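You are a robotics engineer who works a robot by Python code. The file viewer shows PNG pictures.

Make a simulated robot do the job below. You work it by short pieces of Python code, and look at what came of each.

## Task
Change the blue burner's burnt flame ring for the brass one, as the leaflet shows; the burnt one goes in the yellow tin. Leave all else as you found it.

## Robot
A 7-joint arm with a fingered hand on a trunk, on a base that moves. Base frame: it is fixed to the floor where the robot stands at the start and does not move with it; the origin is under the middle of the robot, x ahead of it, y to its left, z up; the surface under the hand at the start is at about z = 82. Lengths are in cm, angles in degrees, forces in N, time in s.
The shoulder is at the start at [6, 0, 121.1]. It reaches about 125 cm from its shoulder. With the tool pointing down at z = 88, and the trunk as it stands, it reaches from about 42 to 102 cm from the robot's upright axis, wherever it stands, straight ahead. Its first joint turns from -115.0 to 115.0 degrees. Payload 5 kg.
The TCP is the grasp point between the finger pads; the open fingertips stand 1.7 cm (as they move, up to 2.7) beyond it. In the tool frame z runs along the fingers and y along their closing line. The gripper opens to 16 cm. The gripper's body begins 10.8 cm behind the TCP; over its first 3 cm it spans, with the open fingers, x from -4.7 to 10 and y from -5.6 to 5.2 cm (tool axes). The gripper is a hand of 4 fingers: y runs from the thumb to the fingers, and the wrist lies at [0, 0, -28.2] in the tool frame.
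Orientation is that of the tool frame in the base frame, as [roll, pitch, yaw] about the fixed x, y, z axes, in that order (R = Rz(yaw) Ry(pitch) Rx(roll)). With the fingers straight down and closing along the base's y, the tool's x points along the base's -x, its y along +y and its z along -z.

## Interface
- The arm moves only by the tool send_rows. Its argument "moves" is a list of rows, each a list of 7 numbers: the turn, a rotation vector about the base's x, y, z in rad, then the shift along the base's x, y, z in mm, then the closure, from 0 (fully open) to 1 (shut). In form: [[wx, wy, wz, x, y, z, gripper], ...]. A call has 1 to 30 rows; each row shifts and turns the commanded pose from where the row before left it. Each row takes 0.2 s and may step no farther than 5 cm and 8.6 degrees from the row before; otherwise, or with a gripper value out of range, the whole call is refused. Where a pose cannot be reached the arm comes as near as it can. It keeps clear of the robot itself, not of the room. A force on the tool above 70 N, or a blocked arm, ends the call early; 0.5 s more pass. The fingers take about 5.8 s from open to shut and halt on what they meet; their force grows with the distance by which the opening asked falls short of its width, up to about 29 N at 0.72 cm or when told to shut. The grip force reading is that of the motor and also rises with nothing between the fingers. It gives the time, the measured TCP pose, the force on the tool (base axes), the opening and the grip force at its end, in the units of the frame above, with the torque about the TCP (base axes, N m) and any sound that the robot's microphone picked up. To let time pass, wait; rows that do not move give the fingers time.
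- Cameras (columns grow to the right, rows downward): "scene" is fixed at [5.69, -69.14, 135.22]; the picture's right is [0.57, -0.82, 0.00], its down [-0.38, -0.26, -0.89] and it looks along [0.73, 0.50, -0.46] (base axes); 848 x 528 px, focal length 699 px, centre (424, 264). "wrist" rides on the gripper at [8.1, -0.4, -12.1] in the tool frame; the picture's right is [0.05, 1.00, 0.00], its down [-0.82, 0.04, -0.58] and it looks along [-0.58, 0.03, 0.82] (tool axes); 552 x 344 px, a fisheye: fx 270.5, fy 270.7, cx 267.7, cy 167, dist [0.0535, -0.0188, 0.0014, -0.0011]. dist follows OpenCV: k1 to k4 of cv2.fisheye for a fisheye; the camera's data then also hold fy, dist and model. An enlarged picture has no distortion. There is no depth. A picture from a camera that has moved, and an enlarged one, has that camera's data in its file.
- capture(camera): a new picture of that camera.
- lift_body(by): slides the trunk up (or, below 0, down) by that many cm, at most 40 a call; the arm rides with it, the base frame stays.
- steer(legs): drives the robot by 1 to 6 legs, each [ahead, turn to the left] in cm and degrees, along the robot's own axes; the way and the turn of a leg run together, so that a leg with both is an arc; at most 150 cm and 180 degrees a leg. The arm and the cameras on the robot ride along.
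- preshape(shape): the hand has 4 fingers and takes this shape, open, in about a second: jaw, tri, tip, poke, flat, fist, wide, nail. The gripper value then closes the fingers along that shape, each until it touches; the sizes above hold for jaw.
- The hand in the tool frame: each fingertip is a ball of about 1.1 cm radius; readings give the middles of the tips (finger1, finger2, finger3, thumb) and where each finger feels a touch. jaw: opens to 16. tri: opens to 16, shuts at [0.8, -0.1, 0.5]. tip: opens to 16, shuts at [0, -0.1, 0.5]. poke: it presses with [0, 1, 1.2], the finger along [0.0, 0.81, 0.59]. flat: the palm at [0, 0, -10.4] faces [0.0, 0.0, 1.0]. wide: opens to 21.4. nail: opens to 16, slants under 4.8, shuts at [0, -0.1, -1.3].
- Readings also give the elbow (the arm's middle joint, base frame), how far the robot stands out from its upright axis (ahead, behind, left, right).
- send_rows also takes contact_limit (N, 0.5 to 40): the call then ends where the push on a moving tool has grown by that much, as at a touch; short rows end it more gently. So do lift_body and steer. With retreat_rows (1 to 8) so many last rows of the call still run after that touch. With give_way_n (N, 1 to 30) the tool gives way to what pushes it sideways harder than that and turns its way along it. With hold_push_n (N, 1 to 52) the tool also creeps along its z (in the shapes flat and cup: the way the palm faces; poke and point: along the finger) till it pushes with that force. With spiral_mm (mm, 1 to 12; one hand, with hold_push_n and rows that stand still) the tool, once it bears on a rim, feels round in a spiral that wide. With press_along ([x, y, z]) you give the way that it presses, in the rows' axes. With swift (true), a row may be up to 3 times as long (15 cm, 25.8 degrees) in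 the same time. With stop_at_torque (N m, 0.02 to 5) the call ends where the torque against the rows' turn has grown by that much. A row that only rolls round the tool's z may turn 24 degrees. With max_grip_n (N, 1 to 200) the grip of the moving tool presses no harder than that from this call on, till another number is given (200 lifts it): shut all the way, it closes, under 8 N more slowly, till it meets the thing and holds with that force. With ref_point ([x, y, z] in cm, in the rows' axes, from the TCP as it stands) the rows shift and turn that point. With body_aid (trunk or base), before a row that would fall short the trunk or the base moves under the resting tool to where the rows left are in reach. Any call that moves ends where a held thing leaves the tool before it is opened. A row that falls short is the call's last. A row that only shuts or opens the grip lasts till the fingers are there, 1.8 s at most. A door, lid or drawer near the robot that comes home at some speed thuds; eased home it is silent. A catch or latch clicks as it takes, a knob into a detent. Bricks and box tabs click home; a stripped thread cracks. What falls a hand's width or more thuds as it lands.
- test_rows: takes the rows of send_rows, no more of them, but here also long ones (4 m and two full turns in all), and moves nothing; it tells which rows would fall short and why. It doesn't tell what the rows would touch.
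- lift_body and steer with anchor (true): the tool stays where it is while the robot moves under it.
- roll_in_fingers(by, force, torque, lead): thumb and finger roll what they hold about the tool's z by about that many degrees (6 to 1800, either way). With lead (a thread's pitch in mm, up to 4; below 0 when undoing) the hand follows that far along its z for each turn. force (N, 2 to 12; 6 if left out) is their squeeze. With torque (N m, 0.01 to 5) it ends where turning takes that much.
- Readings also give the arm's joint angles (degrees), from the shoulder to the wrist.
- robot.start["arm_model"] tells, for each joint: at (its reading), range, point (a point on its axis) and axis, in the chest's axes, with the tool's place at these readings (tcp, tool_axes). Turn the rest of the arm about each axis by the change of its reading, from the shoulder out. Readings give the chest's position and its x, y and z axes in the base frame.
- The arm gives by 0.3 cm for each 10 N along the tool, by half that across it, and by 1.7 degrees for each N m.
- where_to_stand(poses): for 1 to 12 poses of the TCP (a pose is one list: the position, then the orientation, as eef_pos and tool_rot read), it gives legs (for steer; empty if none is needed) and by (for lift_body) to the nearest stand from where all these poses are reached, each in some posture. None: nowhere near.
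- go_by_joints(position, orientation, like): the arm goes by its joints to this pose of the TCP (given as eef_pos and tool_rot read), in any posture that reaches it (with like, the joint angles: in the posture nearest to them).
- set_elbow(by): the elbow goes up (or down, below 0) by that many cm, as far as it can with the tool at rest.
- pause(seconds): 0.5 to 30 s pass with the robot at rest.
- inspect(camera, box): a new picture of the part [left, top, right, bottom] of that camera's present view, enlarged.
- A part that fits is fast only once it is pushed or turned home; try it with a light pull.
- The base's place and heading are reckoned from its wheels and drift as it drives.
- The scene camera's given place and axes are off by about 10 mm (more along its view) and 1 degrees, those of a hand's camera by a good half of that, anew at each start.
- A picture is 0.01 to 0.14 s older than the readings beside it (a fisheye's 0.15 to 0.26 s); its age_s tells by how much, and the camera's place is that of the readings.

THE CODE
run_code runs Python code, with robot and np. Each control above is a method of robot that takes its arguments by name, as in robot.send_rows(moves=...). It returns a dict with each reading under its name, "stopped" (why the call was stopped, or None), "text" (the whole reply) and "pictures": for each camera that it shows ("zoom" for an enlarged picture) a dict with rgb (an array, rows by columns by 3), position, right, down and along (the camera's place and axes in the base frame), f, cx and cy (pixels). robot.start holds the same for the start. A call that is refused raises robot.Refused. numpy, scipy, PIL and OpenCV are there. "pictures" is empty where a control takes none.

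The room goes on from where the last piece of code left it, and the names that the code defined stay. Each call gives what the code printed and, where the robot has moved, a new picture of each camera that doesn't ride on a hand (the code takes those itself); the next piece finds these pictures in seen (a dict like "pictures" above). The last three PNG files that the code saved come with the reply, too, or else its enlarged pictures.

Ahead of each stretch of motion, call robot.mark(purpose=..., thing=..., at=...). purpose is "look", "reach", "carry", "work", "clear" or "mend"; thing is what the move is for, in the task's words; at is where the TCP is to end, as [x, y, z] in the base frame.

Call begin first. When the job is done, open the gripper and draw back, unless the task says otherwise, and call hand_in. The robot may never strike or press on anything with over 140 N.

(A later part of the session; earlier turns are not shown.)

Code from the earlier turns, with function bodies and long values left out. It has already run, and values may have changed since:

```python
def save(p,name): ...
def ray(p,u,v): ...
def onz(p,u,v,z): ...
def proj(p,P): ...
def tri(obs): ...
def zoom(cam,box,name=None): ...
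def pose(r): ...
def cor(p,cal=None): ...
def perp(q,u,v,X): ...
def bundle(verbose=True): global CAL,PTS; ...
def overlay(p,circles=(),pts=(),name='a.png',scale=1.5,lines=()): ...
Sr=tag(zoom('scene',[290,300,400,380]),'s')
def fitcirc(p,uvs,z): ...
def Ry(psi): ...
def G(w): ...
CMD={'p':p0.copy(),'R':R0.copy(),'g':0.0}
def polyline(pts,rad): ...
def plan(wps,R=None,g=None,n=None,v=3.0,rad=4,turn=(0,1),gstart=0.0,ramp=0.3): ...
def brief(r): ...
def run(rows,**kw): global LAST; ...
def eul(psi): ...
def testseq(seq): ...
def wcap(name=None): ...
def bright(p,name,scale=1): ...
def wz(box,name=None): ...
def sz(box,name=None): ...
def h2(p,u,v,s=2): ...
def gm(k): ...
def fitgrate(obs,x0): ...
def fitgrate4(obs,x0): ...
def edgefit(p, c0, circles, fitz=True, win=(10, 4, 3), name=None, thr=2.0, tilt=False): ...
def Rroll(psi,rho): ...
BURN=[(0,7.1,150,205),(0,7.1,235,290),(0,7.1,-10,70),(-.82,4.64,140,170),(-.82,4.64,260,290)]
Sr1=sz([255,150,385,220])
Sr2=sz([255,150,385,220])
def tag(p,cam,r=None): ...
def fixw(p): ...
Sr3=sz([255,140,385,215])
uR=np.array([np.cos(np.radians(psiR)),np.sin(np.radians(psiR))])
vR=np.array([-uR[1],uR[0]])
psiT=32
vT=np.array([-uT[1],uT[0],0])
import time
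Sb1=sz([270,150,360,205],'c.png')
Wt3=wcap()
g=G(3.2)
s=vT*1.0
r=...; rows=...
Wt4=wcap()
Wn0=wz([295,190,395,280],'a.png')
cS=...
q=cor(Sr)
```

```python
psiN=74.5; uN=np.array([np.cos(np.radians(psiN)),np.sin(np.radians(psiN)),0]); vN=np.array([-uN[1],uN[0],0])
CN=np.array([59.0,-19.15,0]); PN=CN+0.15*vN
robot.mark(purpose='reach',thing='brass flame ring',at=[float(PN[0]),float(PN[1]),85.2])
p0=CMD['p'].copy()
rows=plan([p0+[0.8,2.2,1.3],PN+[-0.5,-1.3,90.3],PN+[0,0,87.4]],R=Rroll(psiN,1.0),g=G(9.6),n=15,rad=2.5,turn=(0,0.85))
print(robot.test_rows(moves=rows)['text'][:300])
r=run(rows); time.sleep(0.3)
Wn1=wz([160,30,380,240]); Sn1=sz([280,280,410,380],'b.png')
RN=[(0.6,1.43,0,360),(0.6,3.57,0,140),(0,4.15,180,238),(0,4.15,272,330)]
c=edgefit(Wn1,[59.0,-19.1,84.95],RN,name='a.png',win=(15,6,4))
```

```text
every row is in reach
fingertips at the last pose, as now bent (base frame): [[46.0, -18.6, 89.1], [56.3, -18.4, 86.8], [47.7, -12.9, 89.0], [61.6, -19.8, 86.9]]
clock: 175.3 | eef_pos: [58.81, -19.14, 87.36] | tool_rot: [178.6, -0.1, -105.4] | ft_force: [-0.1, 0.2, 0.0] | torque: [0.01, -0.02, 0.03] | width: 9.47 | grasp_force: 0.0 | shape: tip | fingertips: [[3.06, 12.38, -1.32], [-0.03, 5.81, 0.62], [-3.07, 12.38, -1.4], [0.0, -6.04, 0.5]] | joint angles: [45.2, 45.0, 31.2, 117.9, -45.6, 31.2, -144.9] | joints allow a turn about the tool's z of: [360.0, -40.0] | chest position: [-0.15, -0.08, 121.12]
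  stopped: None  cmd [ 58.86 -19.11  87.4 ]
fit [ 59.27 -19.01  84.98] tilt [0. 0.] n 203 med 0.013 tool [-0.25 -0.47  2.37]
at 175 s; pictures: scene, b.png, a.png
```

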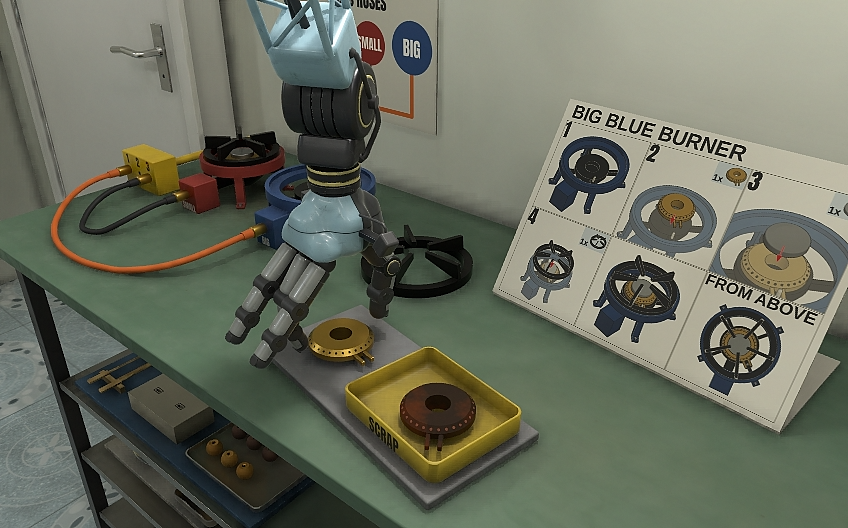

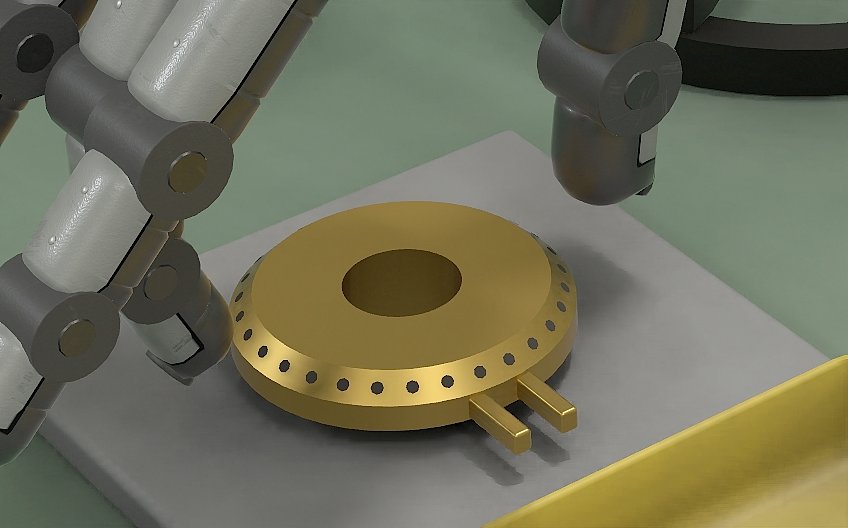

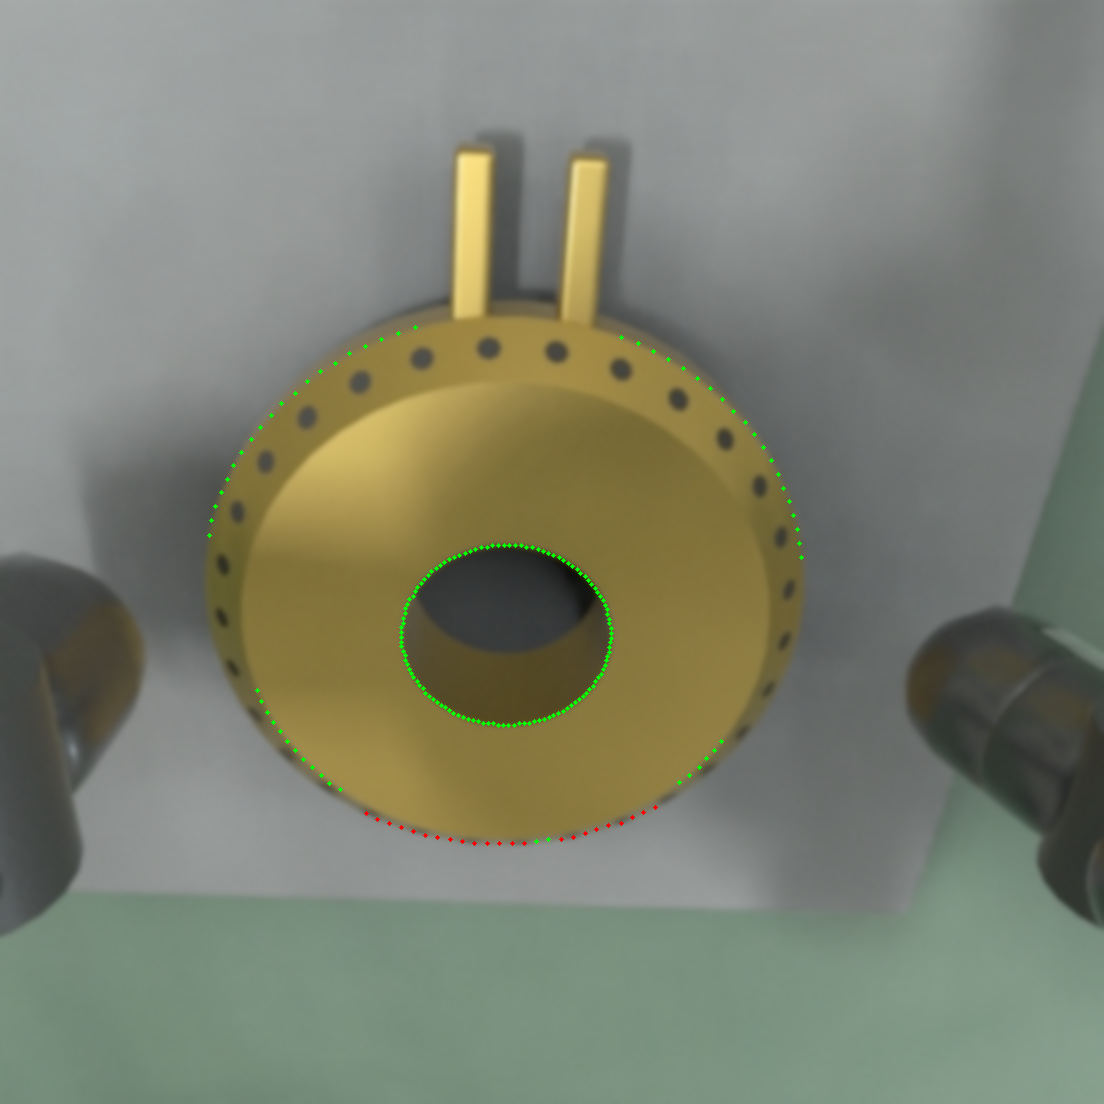

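```python
q=cor(Wn1)
T=[onz(q,(a[0]+.5)/2-.5,(a[1]+.5)/2-.5,84.9) for a in [(475,152),(589,159),(470,318),(578,323)]]
m=(T[0]+T[1])/2-c; print(np.degrees(np.arctan2(m[1],m[0])),np.linalg.norm(m[:2]))
robot.mark(purpose='reach',thing='brass flame ring',at=[59.18,-18.96,85.2])
rows=plan([np.array([59.18,-18.96,86.3]),np.array([59.18,-18.96,85.2])],R=Rroll(psiN,0.5),g=G(9.1),n=8,rad=0.5)
r=run(rows,contact_limit=5); time.sleep(0.3)
Wn2=wz([160,30,380,240]); Sn2=sz([280,280,410,380],'b.png')
RN=[(0.6,1.43,0,360),(0.6,3.57,190,320),(0,4.15,190,238),(0,4.15,272,320)]
c=edgefit(Wn2,[59.25,-19.0,84.95],RN,name='a.png',win=(8,5,3))
```

```text
-106.09618879990782 5.926360916744465
clock: 177.3 | eef_pos: [59.1, -19.04, 85.16] | tool_rot: [179.1, 0.4, -105.5] | ft_force: [-0.2, -0.5, -0.4] | torque: [0.0, -0.03, 0.0] | width: 9.18 | grasp_force: 0.2 | shape: tip | fingertips: [[2.98, 12.4, -1.25], [-0.01, 5.64, 0.58], [-2.96, 12.51, -1.53], [-0.05, -5.85, 0.53]] | joint angles: [44.0, 47.0, 29.5, 117.4, -47.3, 29.0, -143.6] | joints allow a turn about the tool's z of: [360.0, -40.0] | chest position: [-0.13, -0.09, 121.12]
  stopped: None  cmd [ 59.18 -18.96  85.2 ]
fit [ 59.32 -19.    84.94] tilt [0. 0.] n 194 med 0.006 tool [-0.1  -0.2   0.22]
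at 177 s; pictures: scene, b.png, a.png
```

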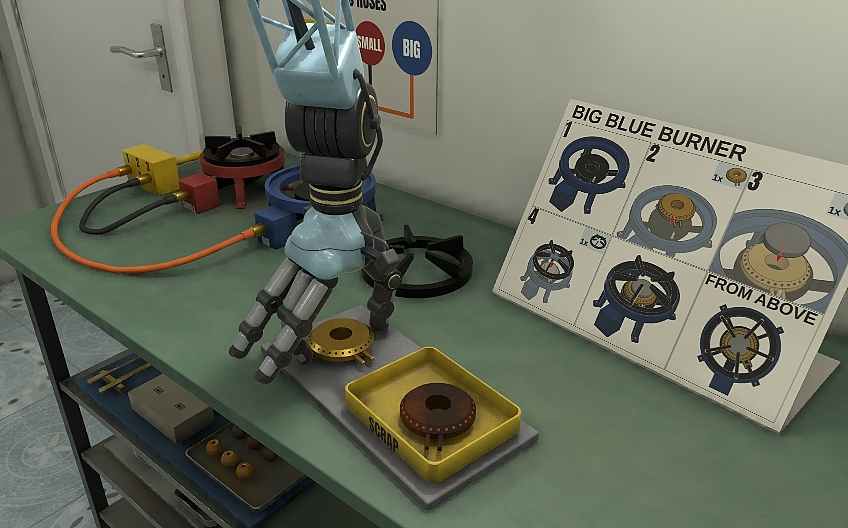

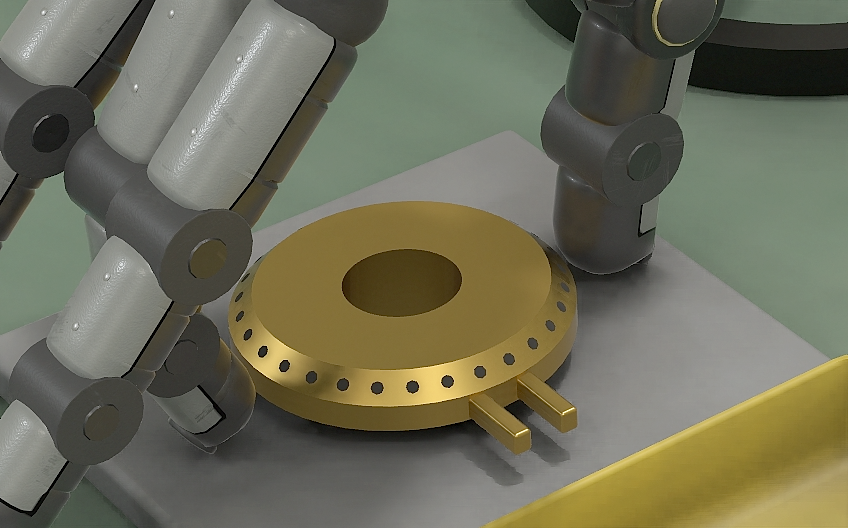

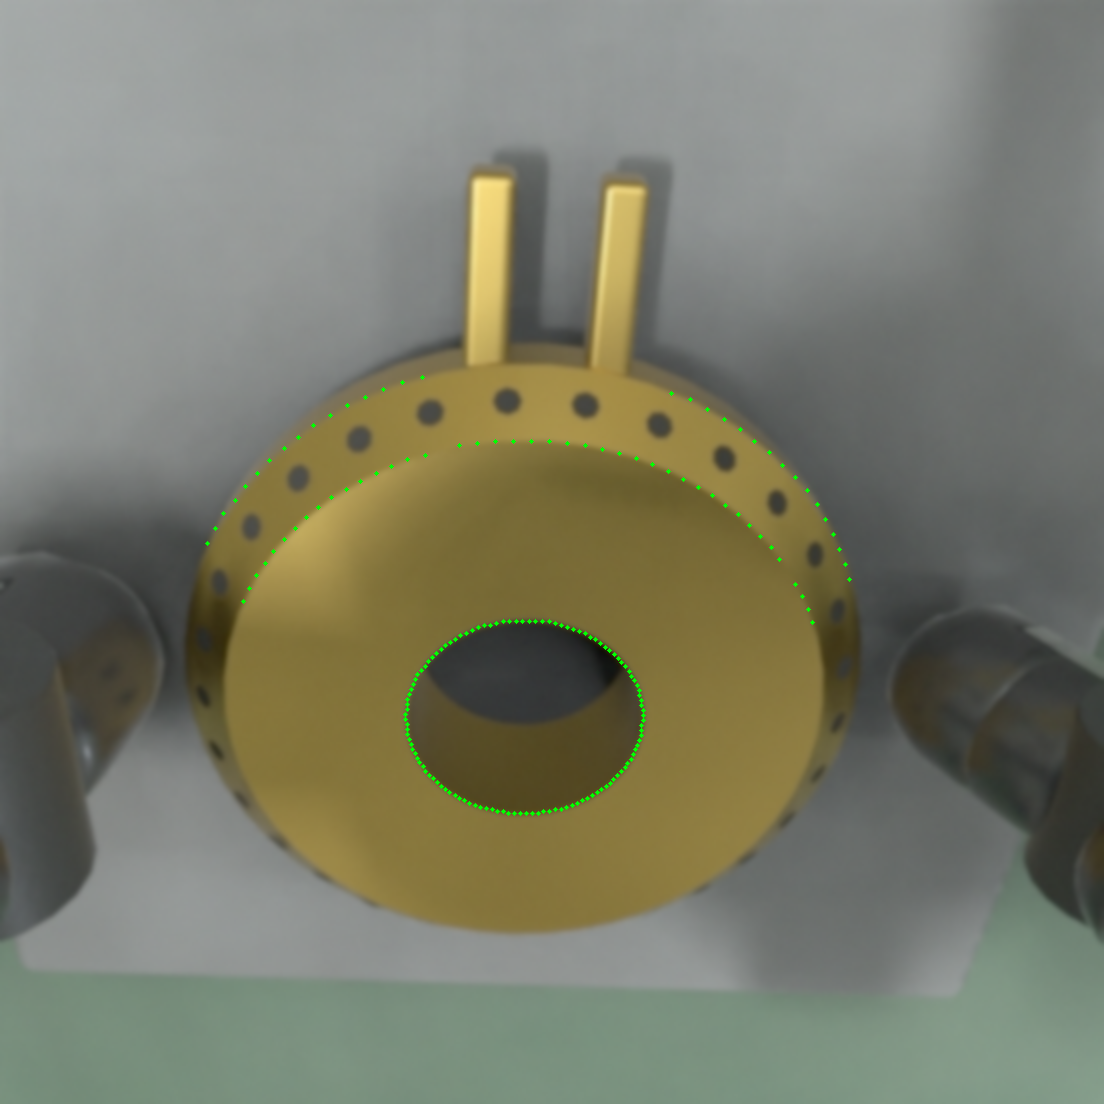

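```python
robot.mark(purpose='reach',thing='brass flame ring',at=[59.22,-18.9,85.2])
g=G(6.8)
r=run([[0,0,0,0.4,0.6,0,g]]+[[0,0,0,0,0,0,g]]*5,max_grip_n=18); time.sleep(0.3)
Wn3=wz([160,30,380,240]); Sn3=sz([280,280,410,380],'b.png')
c=edgefit(Wn3,[59.3,-19.0,84.95],RN,name='a.png',win=(8,5,3),tilt=True)
```

```text
clock: 179.4 | eef_pos: [59.11, -18.89, 85.07] | tool_rot: [179.1, 0.4, -105.4] | ft_force: [-0.6, -1.0, 0.8] | mean force: [0.17, -0.37, 0.33] | torque: [0.0, 0.01, -0.02] | width: 7.73 | grasp_force: 17.9 | shape: tip | fingertips: [[2.97, 10.68, -0.09], [-0.02, 4.92, 0.53], [-3.03, 9.58, 0.38], [0.02, -5.26, 0.4]] | touch: [-, [-0.23, 4.15, 0.63], -, [-0.11, -4.19, 0.44]] | joint angles: [43.8, 47.0, 29.4, 117.4, -47.3, 29.0, -143.5] | joints allow a turn about the tool's z of: [360.0, -50.0] | chest position: [-0.14, -0.08, 121.12]
  stopped: None  cmd [ 59.22 -18.9   85.2 ]
fit [ 59.24 -18.97  84.96] tilt [-0.63  0.08] n 193 med 0.006 tool [ 0.05 -0.15  0.11]
at 179 s; pictures: scene, b.png, a.png
```

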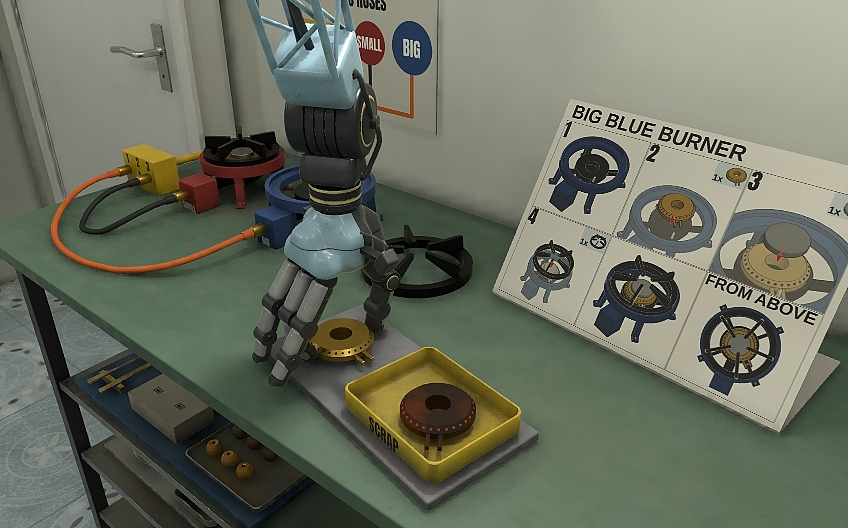

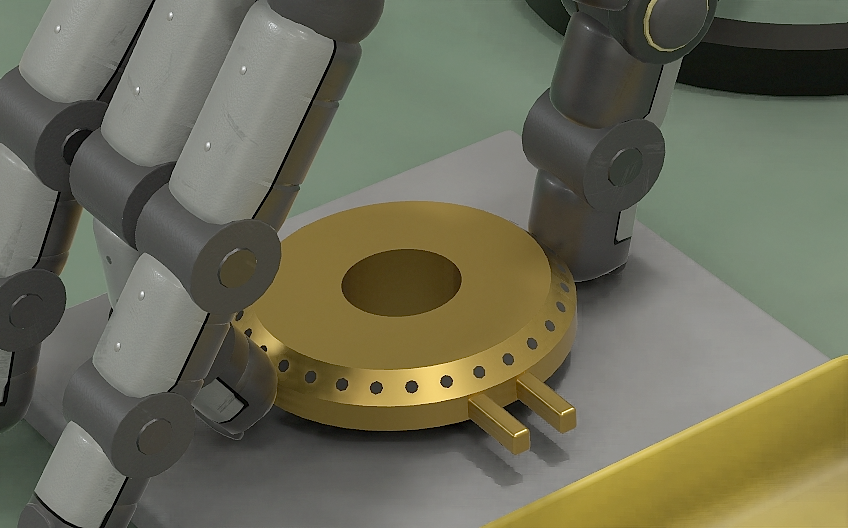

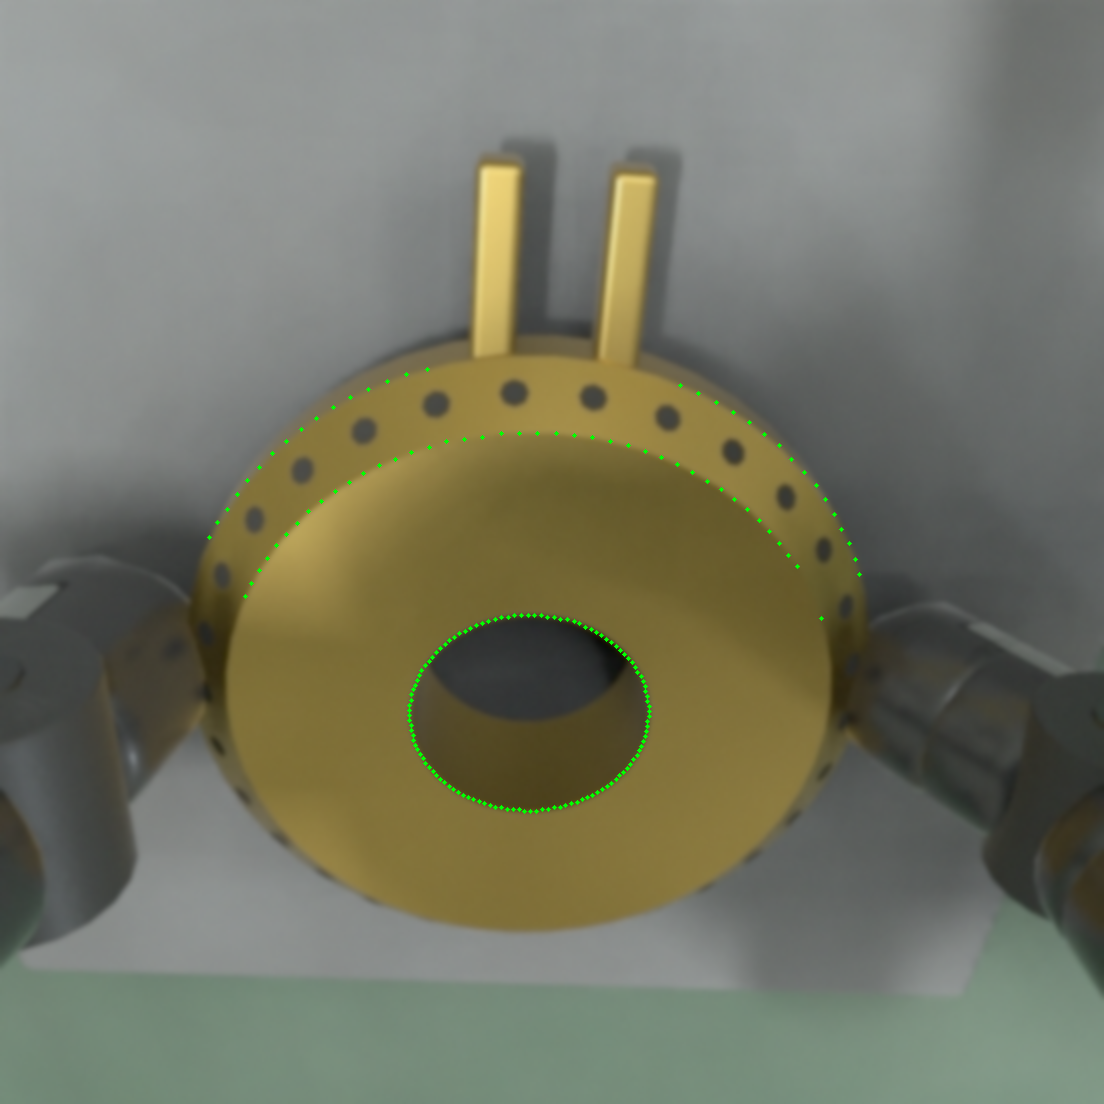

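```python
names=[k for k,v in list(globals().items()) if isinstance(v,dict) and 'rgb' in v]
for k in names:
    v=globals()[k]
    if k.startswith(('Wr','Sr')): print(k,v.get('cam'),v['rgb'].shape,round(v['f']),np.round(v['tp'],2) if v.get('tp') is not None else '')
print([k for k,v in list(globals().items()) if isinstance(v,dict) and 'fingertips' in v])
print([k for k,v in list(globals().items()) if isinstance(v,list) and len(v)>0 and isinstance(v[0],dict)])
print(robot.start.keys())
```

```text
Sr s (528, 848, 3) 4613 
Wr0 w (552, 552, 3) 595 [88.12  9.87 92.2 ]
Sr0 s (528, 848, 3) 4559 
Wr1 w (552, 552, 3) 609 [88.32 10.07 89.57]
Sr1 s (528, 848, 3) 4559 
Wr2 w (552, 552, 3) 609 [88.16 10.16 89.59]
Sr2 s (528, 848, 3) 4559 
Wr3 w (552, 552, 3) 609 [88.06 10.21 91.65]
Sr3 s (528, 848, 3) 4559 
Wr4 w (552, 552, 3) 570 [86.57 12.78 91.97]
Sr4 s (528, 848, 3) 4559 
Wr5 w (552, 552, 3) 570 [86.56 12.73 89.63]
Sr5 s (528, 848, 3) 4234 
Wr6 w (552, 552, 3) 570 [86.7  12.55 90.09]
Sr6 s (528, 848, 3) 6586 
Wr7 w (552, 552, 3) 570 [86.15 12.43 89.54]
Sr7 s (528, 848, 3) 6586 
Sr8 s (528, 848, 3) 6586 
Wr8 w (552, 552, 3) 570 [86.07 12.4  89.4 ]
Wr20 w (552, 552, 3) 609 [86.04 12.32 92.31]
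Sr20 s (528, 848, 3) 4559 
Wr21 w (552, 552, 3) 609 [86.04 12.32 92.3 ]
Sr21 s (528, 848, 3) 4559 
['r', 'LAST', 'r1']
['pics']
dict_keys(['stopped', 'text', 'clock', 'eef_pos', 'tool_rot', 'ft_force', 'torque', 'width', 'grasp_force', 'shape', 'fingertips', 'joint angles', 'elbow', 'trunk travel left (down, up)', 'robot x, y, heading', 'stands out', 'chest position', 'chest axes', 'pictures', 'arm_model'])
at 179 s; pictures: none, as the robot has not moved
```

```python
bright(Sr1,'a.png'); bright(Sr2,'b.png'); bright(Sr3,'c.png')
```

```text
at 179 s; pictures: a.png, b.png, c.png
```

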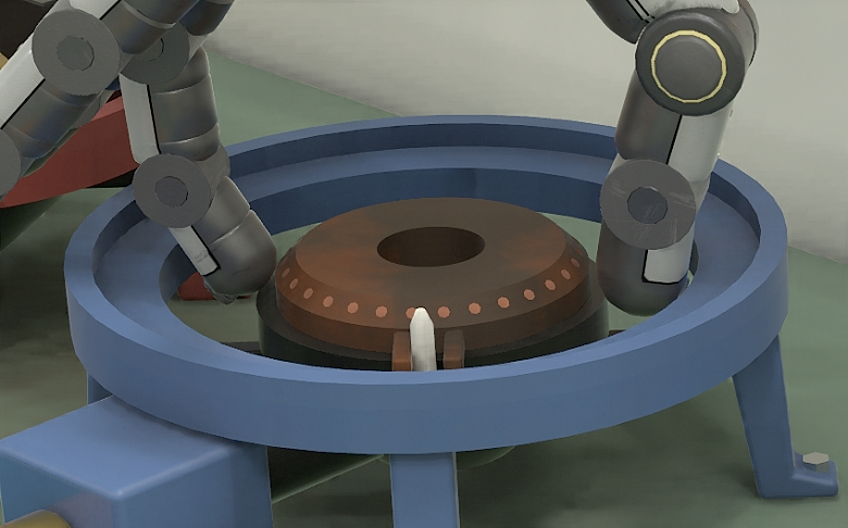

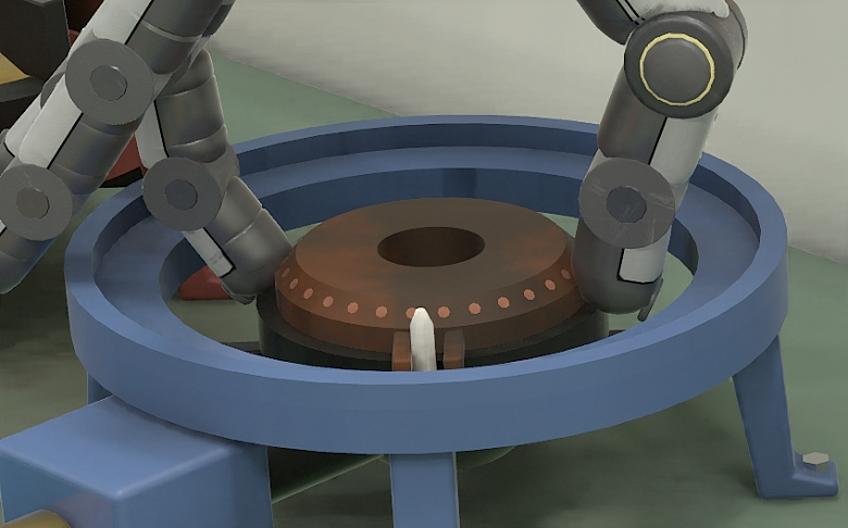

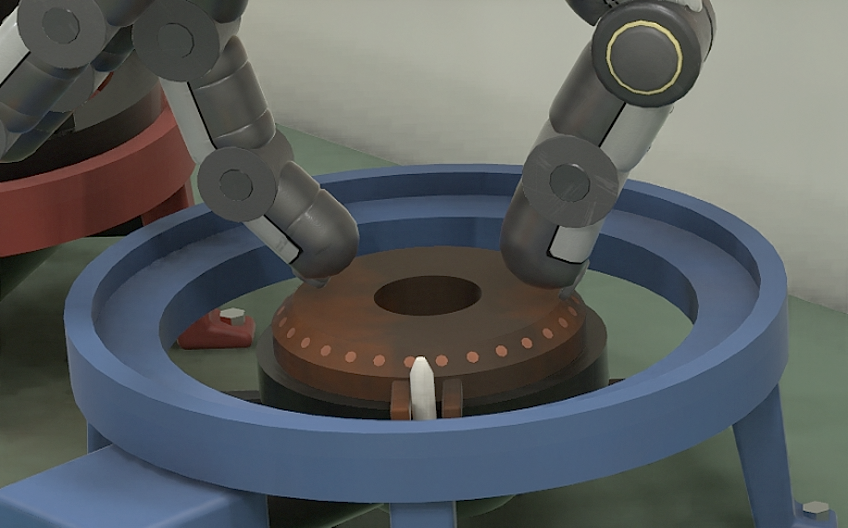

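```python
CB=np.array([88.17,10.0,0]); PB=CB+0.15*vR+0.05*uR
robot.mark(purpose='carry',thing='brass flame ring',at=[float(PB[0]),float(PB[1]),90.0])
p0=CMD['p'].copy(); tgt=PB+[0,-0.05,92.7]
rows=plan([p0+[0,0,3.5],p0+[9,9,9.5],tgt+[-1.8,-1.8,2.3],tgt],R=Rroll(40.8,2.0),n=28,rad=3,turn=(0.12,0.9))
print(np.max([np.linalg.norm(w[3:6]) for w in rows])); print(robot.test_rows(moves=rows)['text'][:300])
r=run(rows); time.sleep(0.3)
Wn4=wz([160,30,380,240]); Sn4=sz([245,135,385,222],'b.png')
RB=[(0.6,1.43,0,360),(0.6,3.57,155,285),(0,4.15,155,203),(0,4.15,237,285)]
c=edgefit(Wn4,Wn4['tp']+Wn4['tR']@[0.05,-0.15,0.11],RB,name='a.png',win=(10,5,3),tilt=True)
```

```text
Traceback (most recent call last):
  File "code87", line 1, in <module>
    CB=np.array([88.17,10.0,0]); PB=CB+0.15*vR+0.05*uR
                                    ~~^~~~~~~~
ValueError: operands could not be broadcast together with shapes (3,) (2,)
at 179 s; pictures: none, as the robot has not moved
```

```python
def UV(psi):
    u=np.array([np.cos(np.radians(psi)),np.sin(np.radians(psi)),0]); return u,np.array([-u[1],u[0],0])
u4,v4=UV(40)
CB=np.array([88.17,10.0,0]); PB=CB+0.15*v4+0.05*u4
robot.mark(purpose='carry',thing='brass flame ring',at=[float(PB[0]),float(PB[1]),90.0])
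p0=CMD['p'].copy(); tgt=PB+[0,-0.05,92.7]
rows=plan([p0+[0,0,3.5],p0+[9,9,9.5],tgt+[-1.8,-1.8,2.3],tgt],R=Rroll(40.8,2.0),n=28,rad=3,turn=(0.12,0.9))
print(np.max([np.linalg.norm(w[3:6]) for w in rows])); t_=robot.test_rows(moves=rows)['text']; print(t_[:300])
assert t_.startswith('every row')
r=run(rows); time.sleep(0.3)
Wn4=wz([160,30,380,240]); Sn4=sz([245,135,385,222],'b.png')
RB=[(0.6,1.43,0,360),(0.6,3.57,155,285),(0,4.15,155,203),(0,4.15,237,285)]
c=edgefit(Wn4,Wn4['tp']+Wn4['tR']@[0.05,-0.15,0.11],RB,name='a.png',win=(10,5,3),tilt=True)
```

```text
23.012859443348404
every row is in reach
fingertips at the last pose, as now bent (base frame): [[78.8, 16.3, 93.2], [84.9, 13.9, 92.2], [84.1, 19.4, 92.6], [91.5, 6.2, 92.1]]
clock: 185.2 | eef_pos: [88.07, 10.03, 92.73] | tool_rot: [177.8, 0.0, -139.0] | ft_force: [0.1, 0.4, -3.2] | torque: [-0.01, 0.01, 0.01] | width: 7.72 | grasp_force: 18.1 | shape: tip | fingertips: [[2.97, 10.68, -0.09], [-0.02, 4.92, 0.53], [-3.01, 9.36, 0.41], [0.02, -5.26, 0.4]] | touch: [-, [-0.17, 4.16, 0.56], -, [-0.13, -4.2, 0.42]] | joint angles: [9.7, 60.0, 30.0, 70.8, -28.7, 57.6, -107.7] | joints allow a turn about the tool's z of: [320.0, -80.0] | chest position: [-0.11, -0.05, 121.12]
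  stopped: None  cmd [88.11 10.1  92.7 ]
fit [88.12  9.88 92.62] tilt [-0.28  1.73] n 193 med 0.011 tool [ 0.06 -0.15  0.1 ]
at 185 s; pictures: scene, b.png, a.png
```

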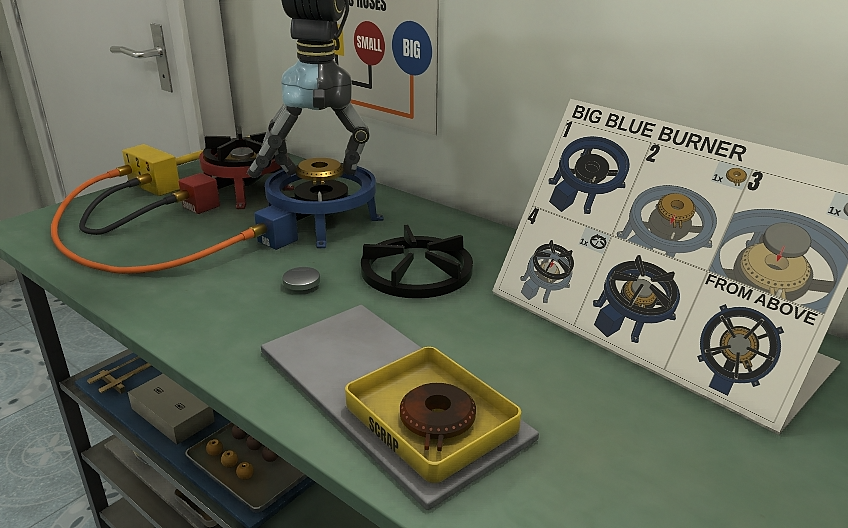

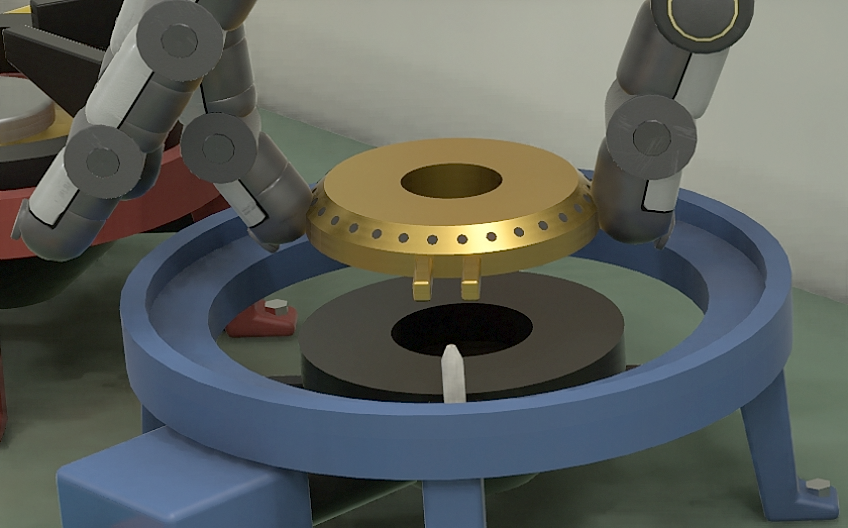

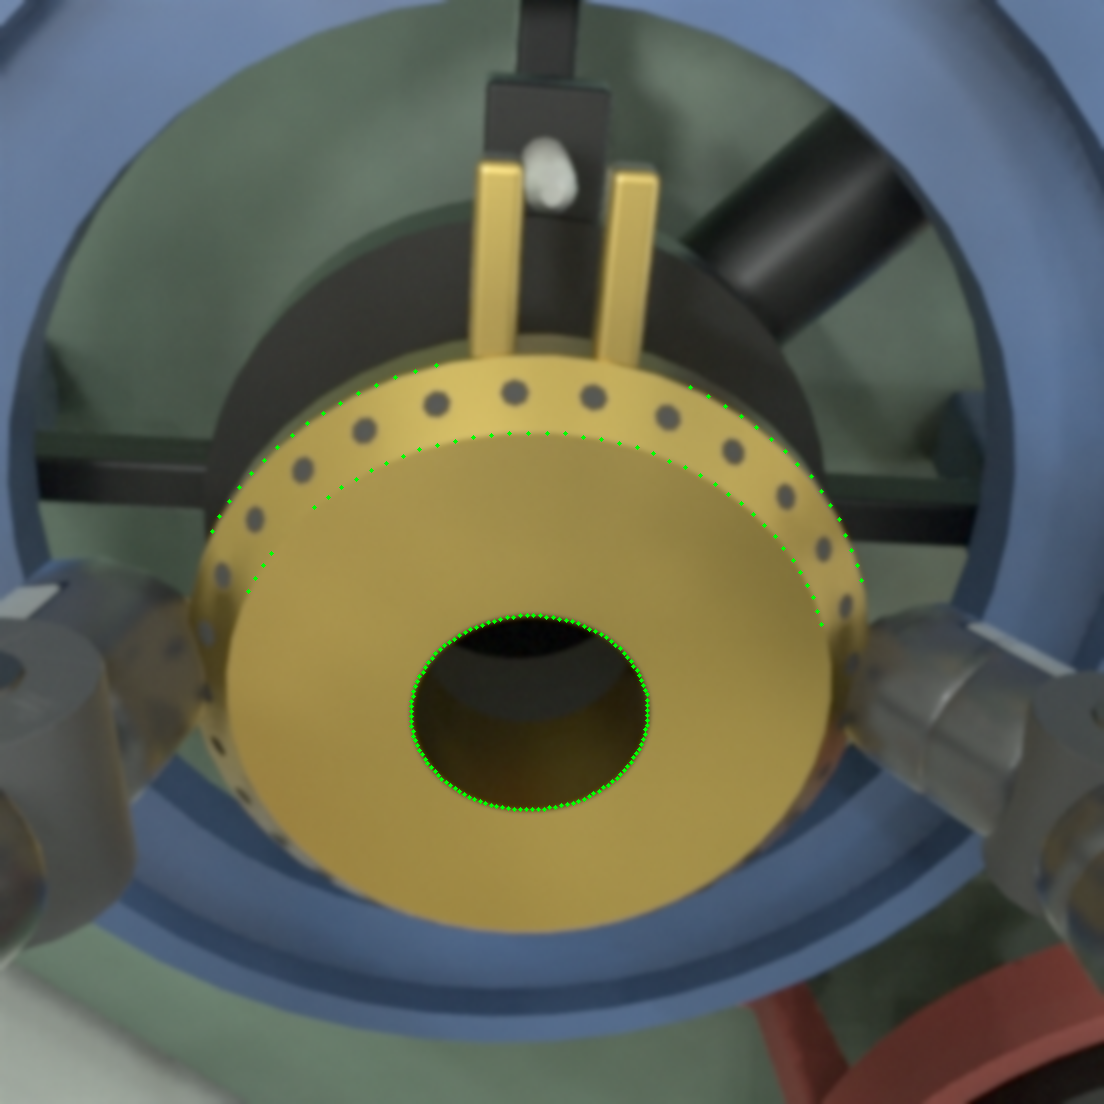

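```python
print(BURN)
Wn5=wz([130,0,400,250])
b=edgefit(Wn5,[88.15,10.0,89.3],BURN,name='a.png',win=(10,5,3))
b2=edgefit(Wn4,[88.15,10.0,89.3],[(0,7.1,0,75),(-0.8,4.64,160,200),(-0.8,4.64,245,290)],win=(6,4,3),fitz=False)
Sn5=sz([275,148,365,205])
hs=edgefit(Sb1,[88,10,88.5],[(0,2.02,0,200),(0,2.02,250,360),(0,4.64,-40,130)],win=(8,4,3),fitz=False,name='c.png')
for rr in (1.98,2.0,2.02,2.04): edgefit(Sb1,[88,10,88.5],[(0,rr,0,200),(0,rr,250,360)],win=(8,4,3),fitz=False)
rs=edgefit(Sn5,[87.95,9.9,92.62],[(0.6,1.43,0,360),(0.6,3.57,-30,120)],win=(10,4,3),fitz=False,name='b.png',tilt=True)
print('ign',tri([(cor(Wn4),(554+.5)/2-.5,(195+.5)/2-.5),(cor(Sb1),466,401)]))
q=cor(Wn4); T=[onz(q,(a[0]+.5)/2-.5,(a[1]+.5)/2-.5,92.72) for a in [(501,165),(636,175)]]
m=(T[0]+T[1])/2-c; print(np.degrees(np.arctan2(m[1],m[0])),np.linalg.norm(m[:2]))
```

```text
[(0, 7.1, 150, 205), (0, 7.1, 235, 290), (0, 7.1, -10, 70), (-0.82, 4.64, 140, 170), (-0.82, 4.64, 260, 290)]
fit [88.16  9.86 89.43] tilt [0. 0.] n 73 med 0.007 tool [ 0.05 -0.32  3.29]
fit [88.15  9.88 89.3 ] tilt [0. 0.] n 34 med 0.009 tool [ 0.04 -0.3   3.42]
fit [87.92  9.94 88.5 ] tilt [0. 0.] n 151 med 0.013 tool 
fit [87.97  9.93 88.5 ] tilt [0. 0.] n 70 med 0.014 tool 
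fit [87.93  9.94 88.5 ] tilt [0. 0.] n 100 med 0.018 tool 
fit [87.91  9.93 88.5 ] tilt [0. 0.] n 104 med 0.009 tool 
fit [87.9   9.92 88.5 ] tilt [0. 0.] n 104 med 0.012 tool 
fit [87.54  9.61 92.62] tilt [0.62 0.65] n 170 med 0.007 tool 
ign (array([84.07,  6.64, 90.07]), [array([3.7, 0.1]), array([4.7, 0.5])])
-139.85883872916028 5.920954927446292
at 185 s; pictures: a.png, c.png, b.png
```

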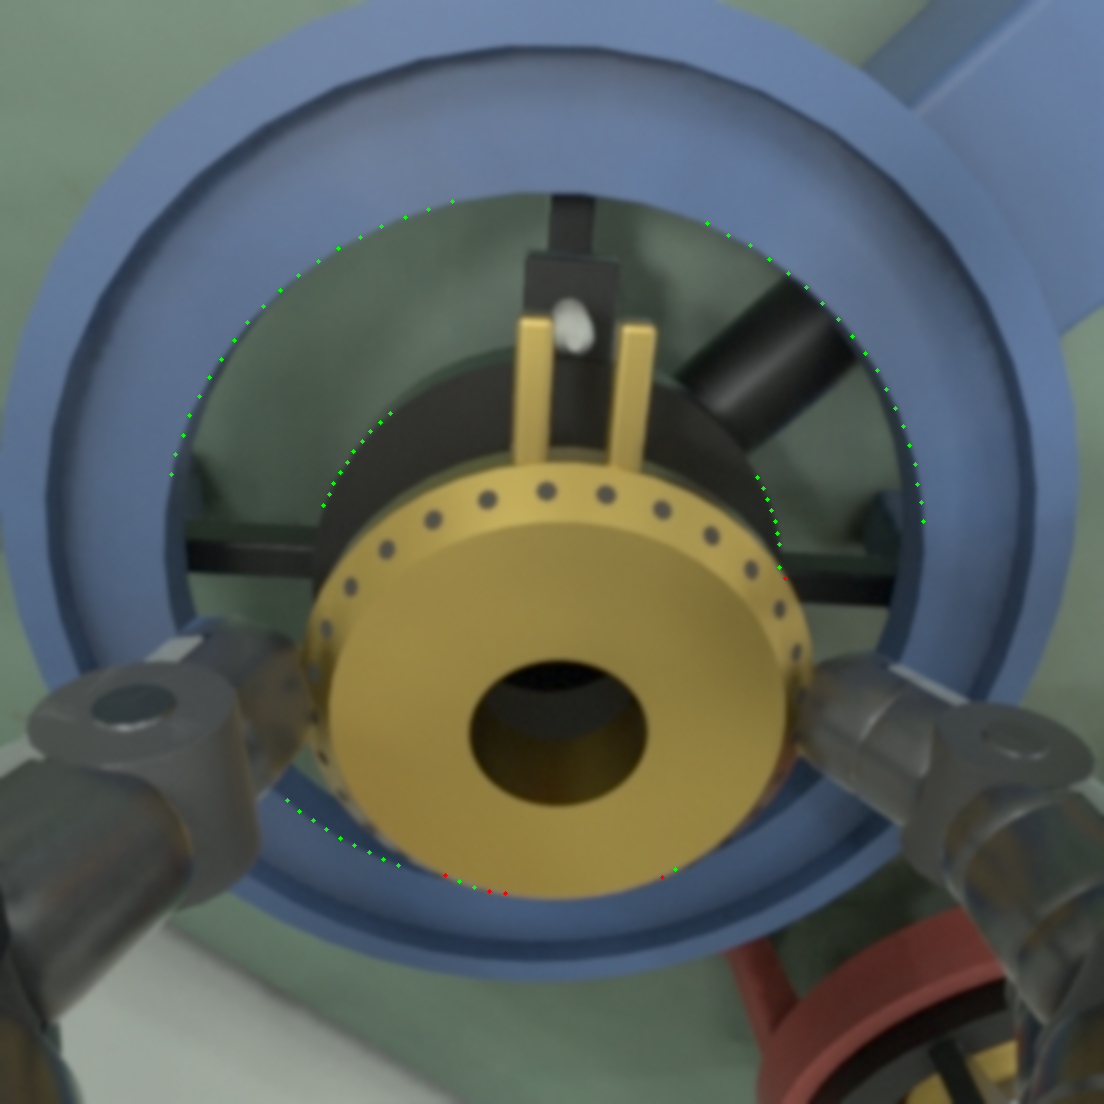

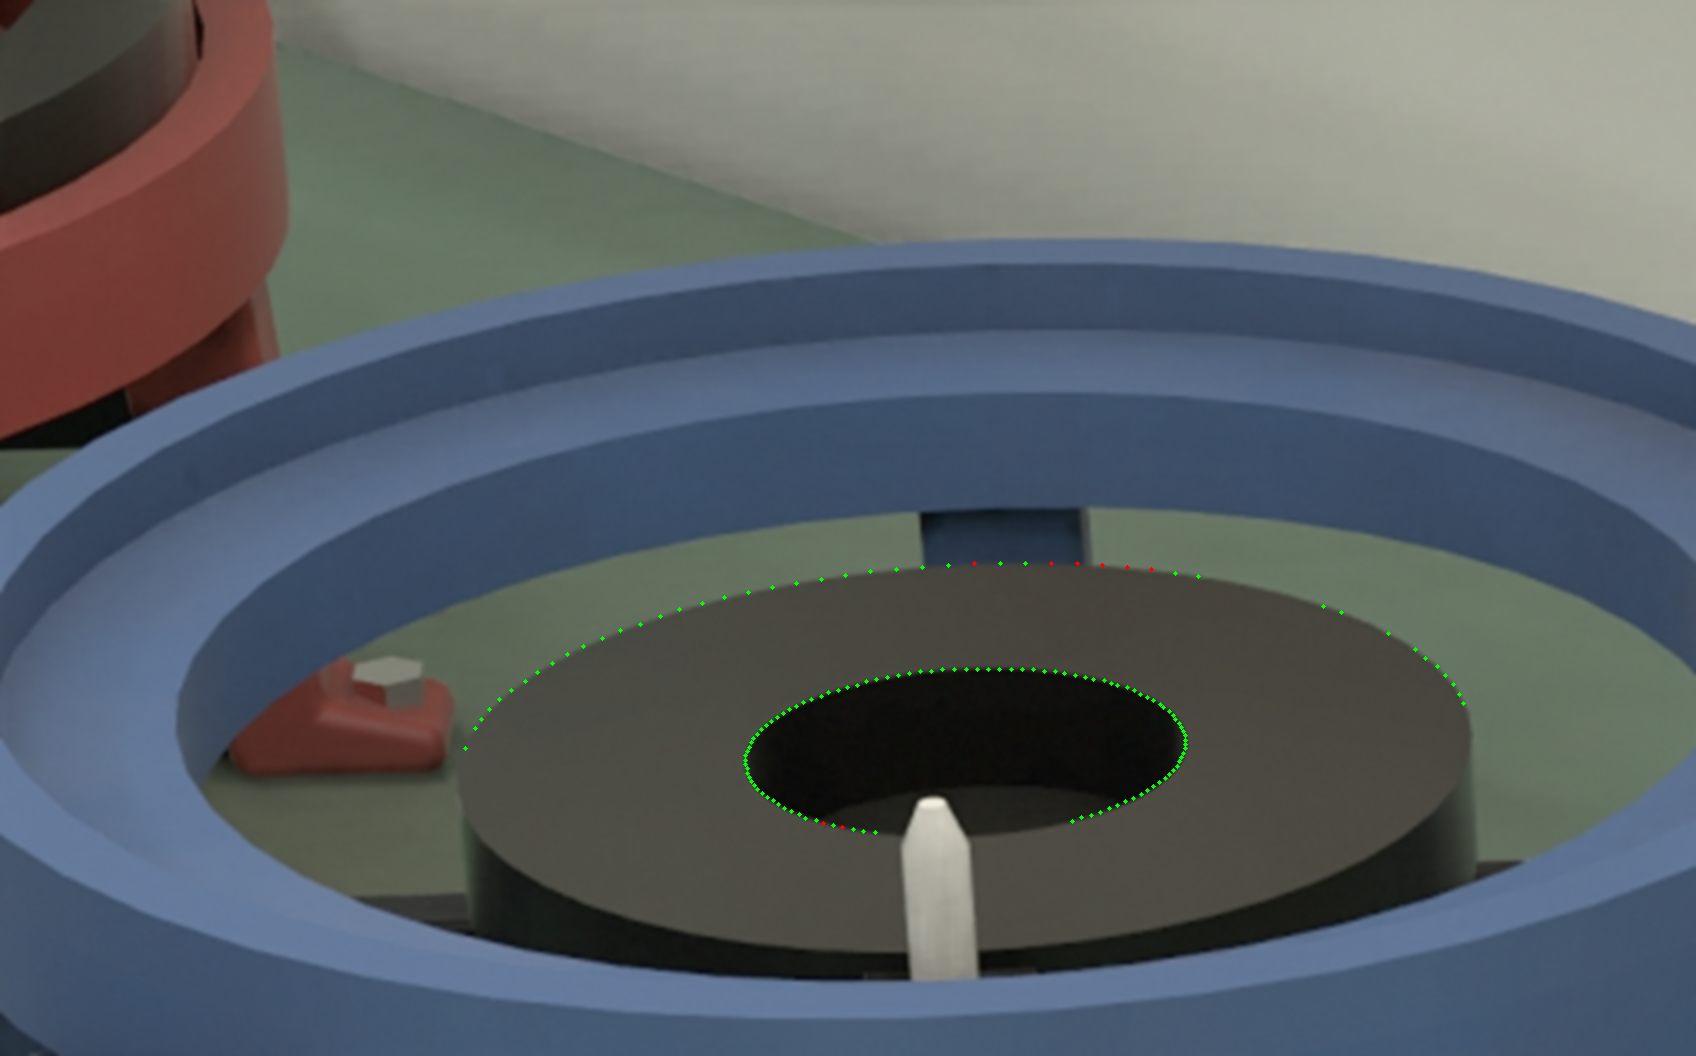

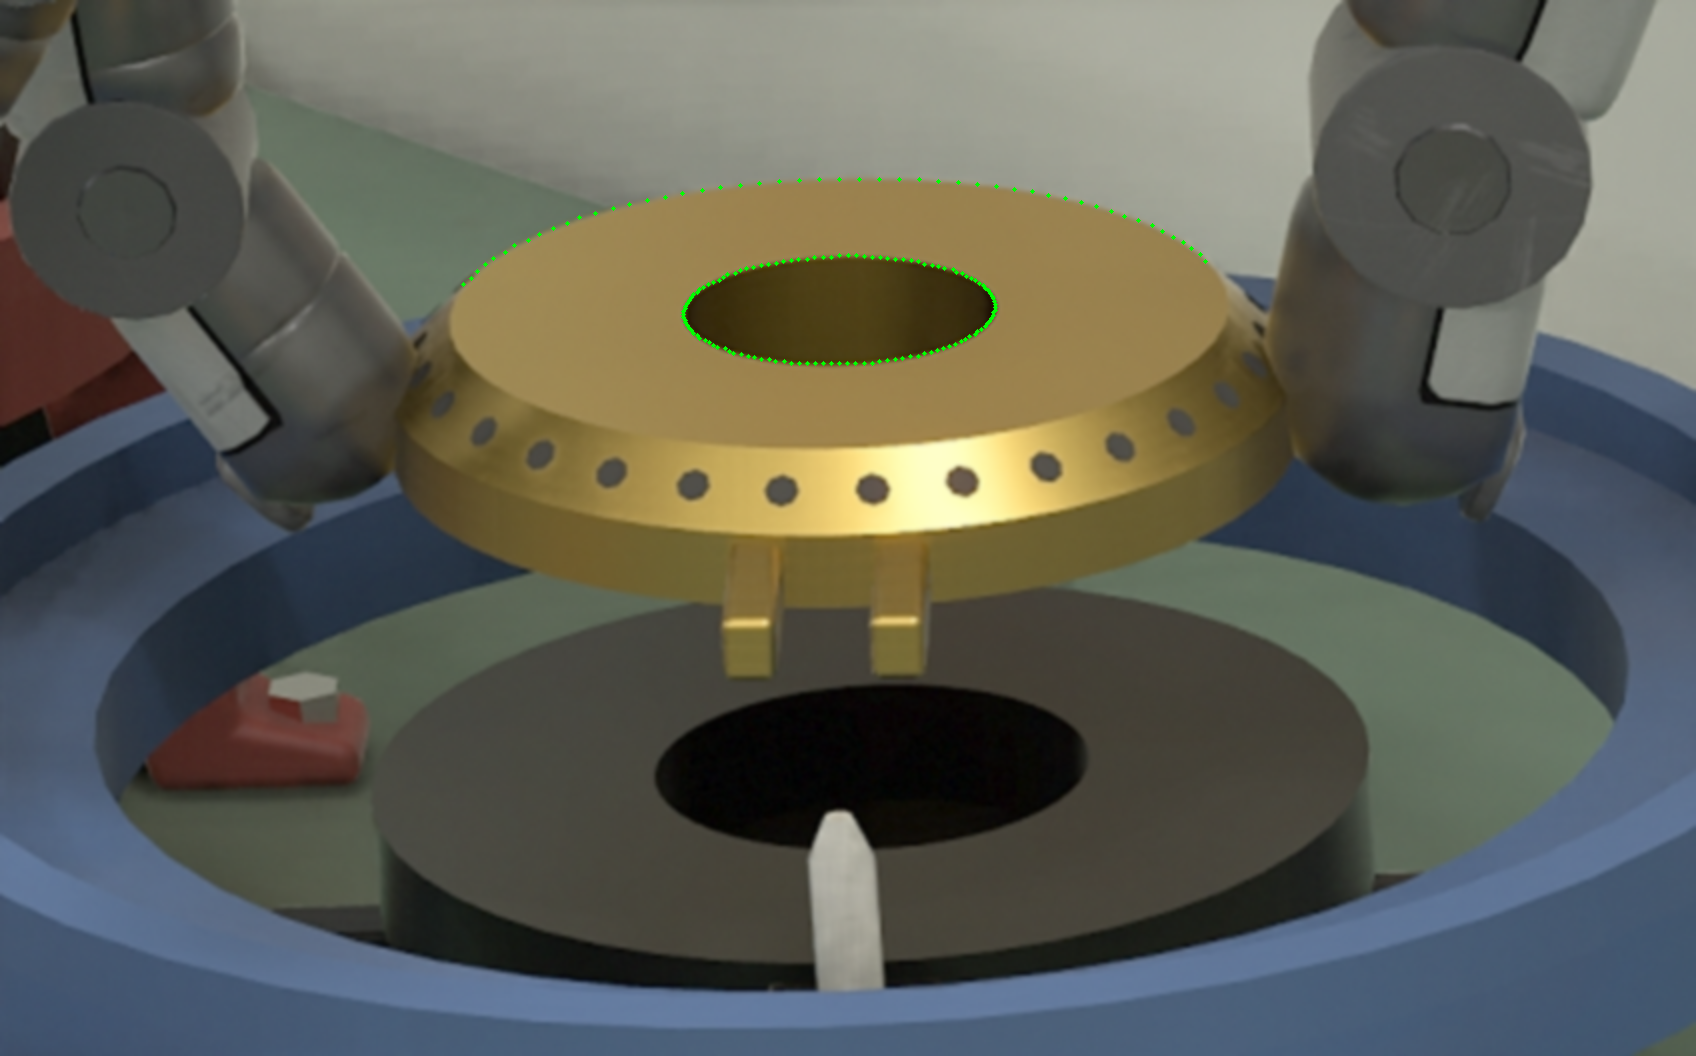

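```python
robot.mark(purpose='carry',thing='brass flame ring',at=[88.15,10.08,90.0])
rows=plan([np.array([88.15,10.08,90.5])],R=Rroll(40.8,0.9),n=10)
r=run(rows,contact_limit=6); time.sleep(0.3)
def look_ring():
    global Wa,Wb,Sa,c,b
    Wa=wz([160,30,380,240]); Wb=wz([110,0,420,290]); Sa=sz([245,135,385,222],'b.png')
    c=edgefit(Wa,Wa['tp']+Wa['tR']@[0.05,-0.15,0.11],RB,win=(10,5,3),tilt=True)
    b=edgefit(Wb,[88.15,9.9,89.4],BURN[:3],name='a.png',win=(10,5,3))
    print('burner - ring',b-c)
look_ring()
```

```text
clock: 187.4 | eef_pos: [88.22, 10.19, 90.55] | tool_rot: [178.7, 0.4, -139.1] | ft_force: [0.1, 0.8, -2.1] | torque: [0.15, 0.05, 0.01] | width: 7.72 | grasp_force: 17.6 | shape: tip | fingertips: [[2.97, 10.68, -0.09], [-0.02, 4.92, 0.53], [-3.03, 9.63, 0.35], [0.02, -5.26, 0.4]] | touch: [-, [-0.23, 4.22, 0.6], [-2.92, 9.0, 1.05], [-0.07, -4.24, 0.36]] | joint angles: [9.3, 61.1, 29.1, 71.4, -29.6, 55.2, -107.0] | joints allow a turn about the tool's z of: [330.0, -80.0] | chest position: [-0.13, -0.06, 121.12]
  stopped: None  cmd [88.15 10.08 90.5 ]
fit [88.27 10.04 90.44] tilt [-0.69  0.93] n 192 med 0.011 tool [ 0.06 -0.15  0.1 ]
fit [88.22 10.01 89.33] tilt [0. 0.] n 65 med 0.008 tool [ 0.13 -0.16  1.21]
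burner - ring [-0.05 -0.03 -1.11]
at 187 s; pictures: scene, b.png, a.png
```

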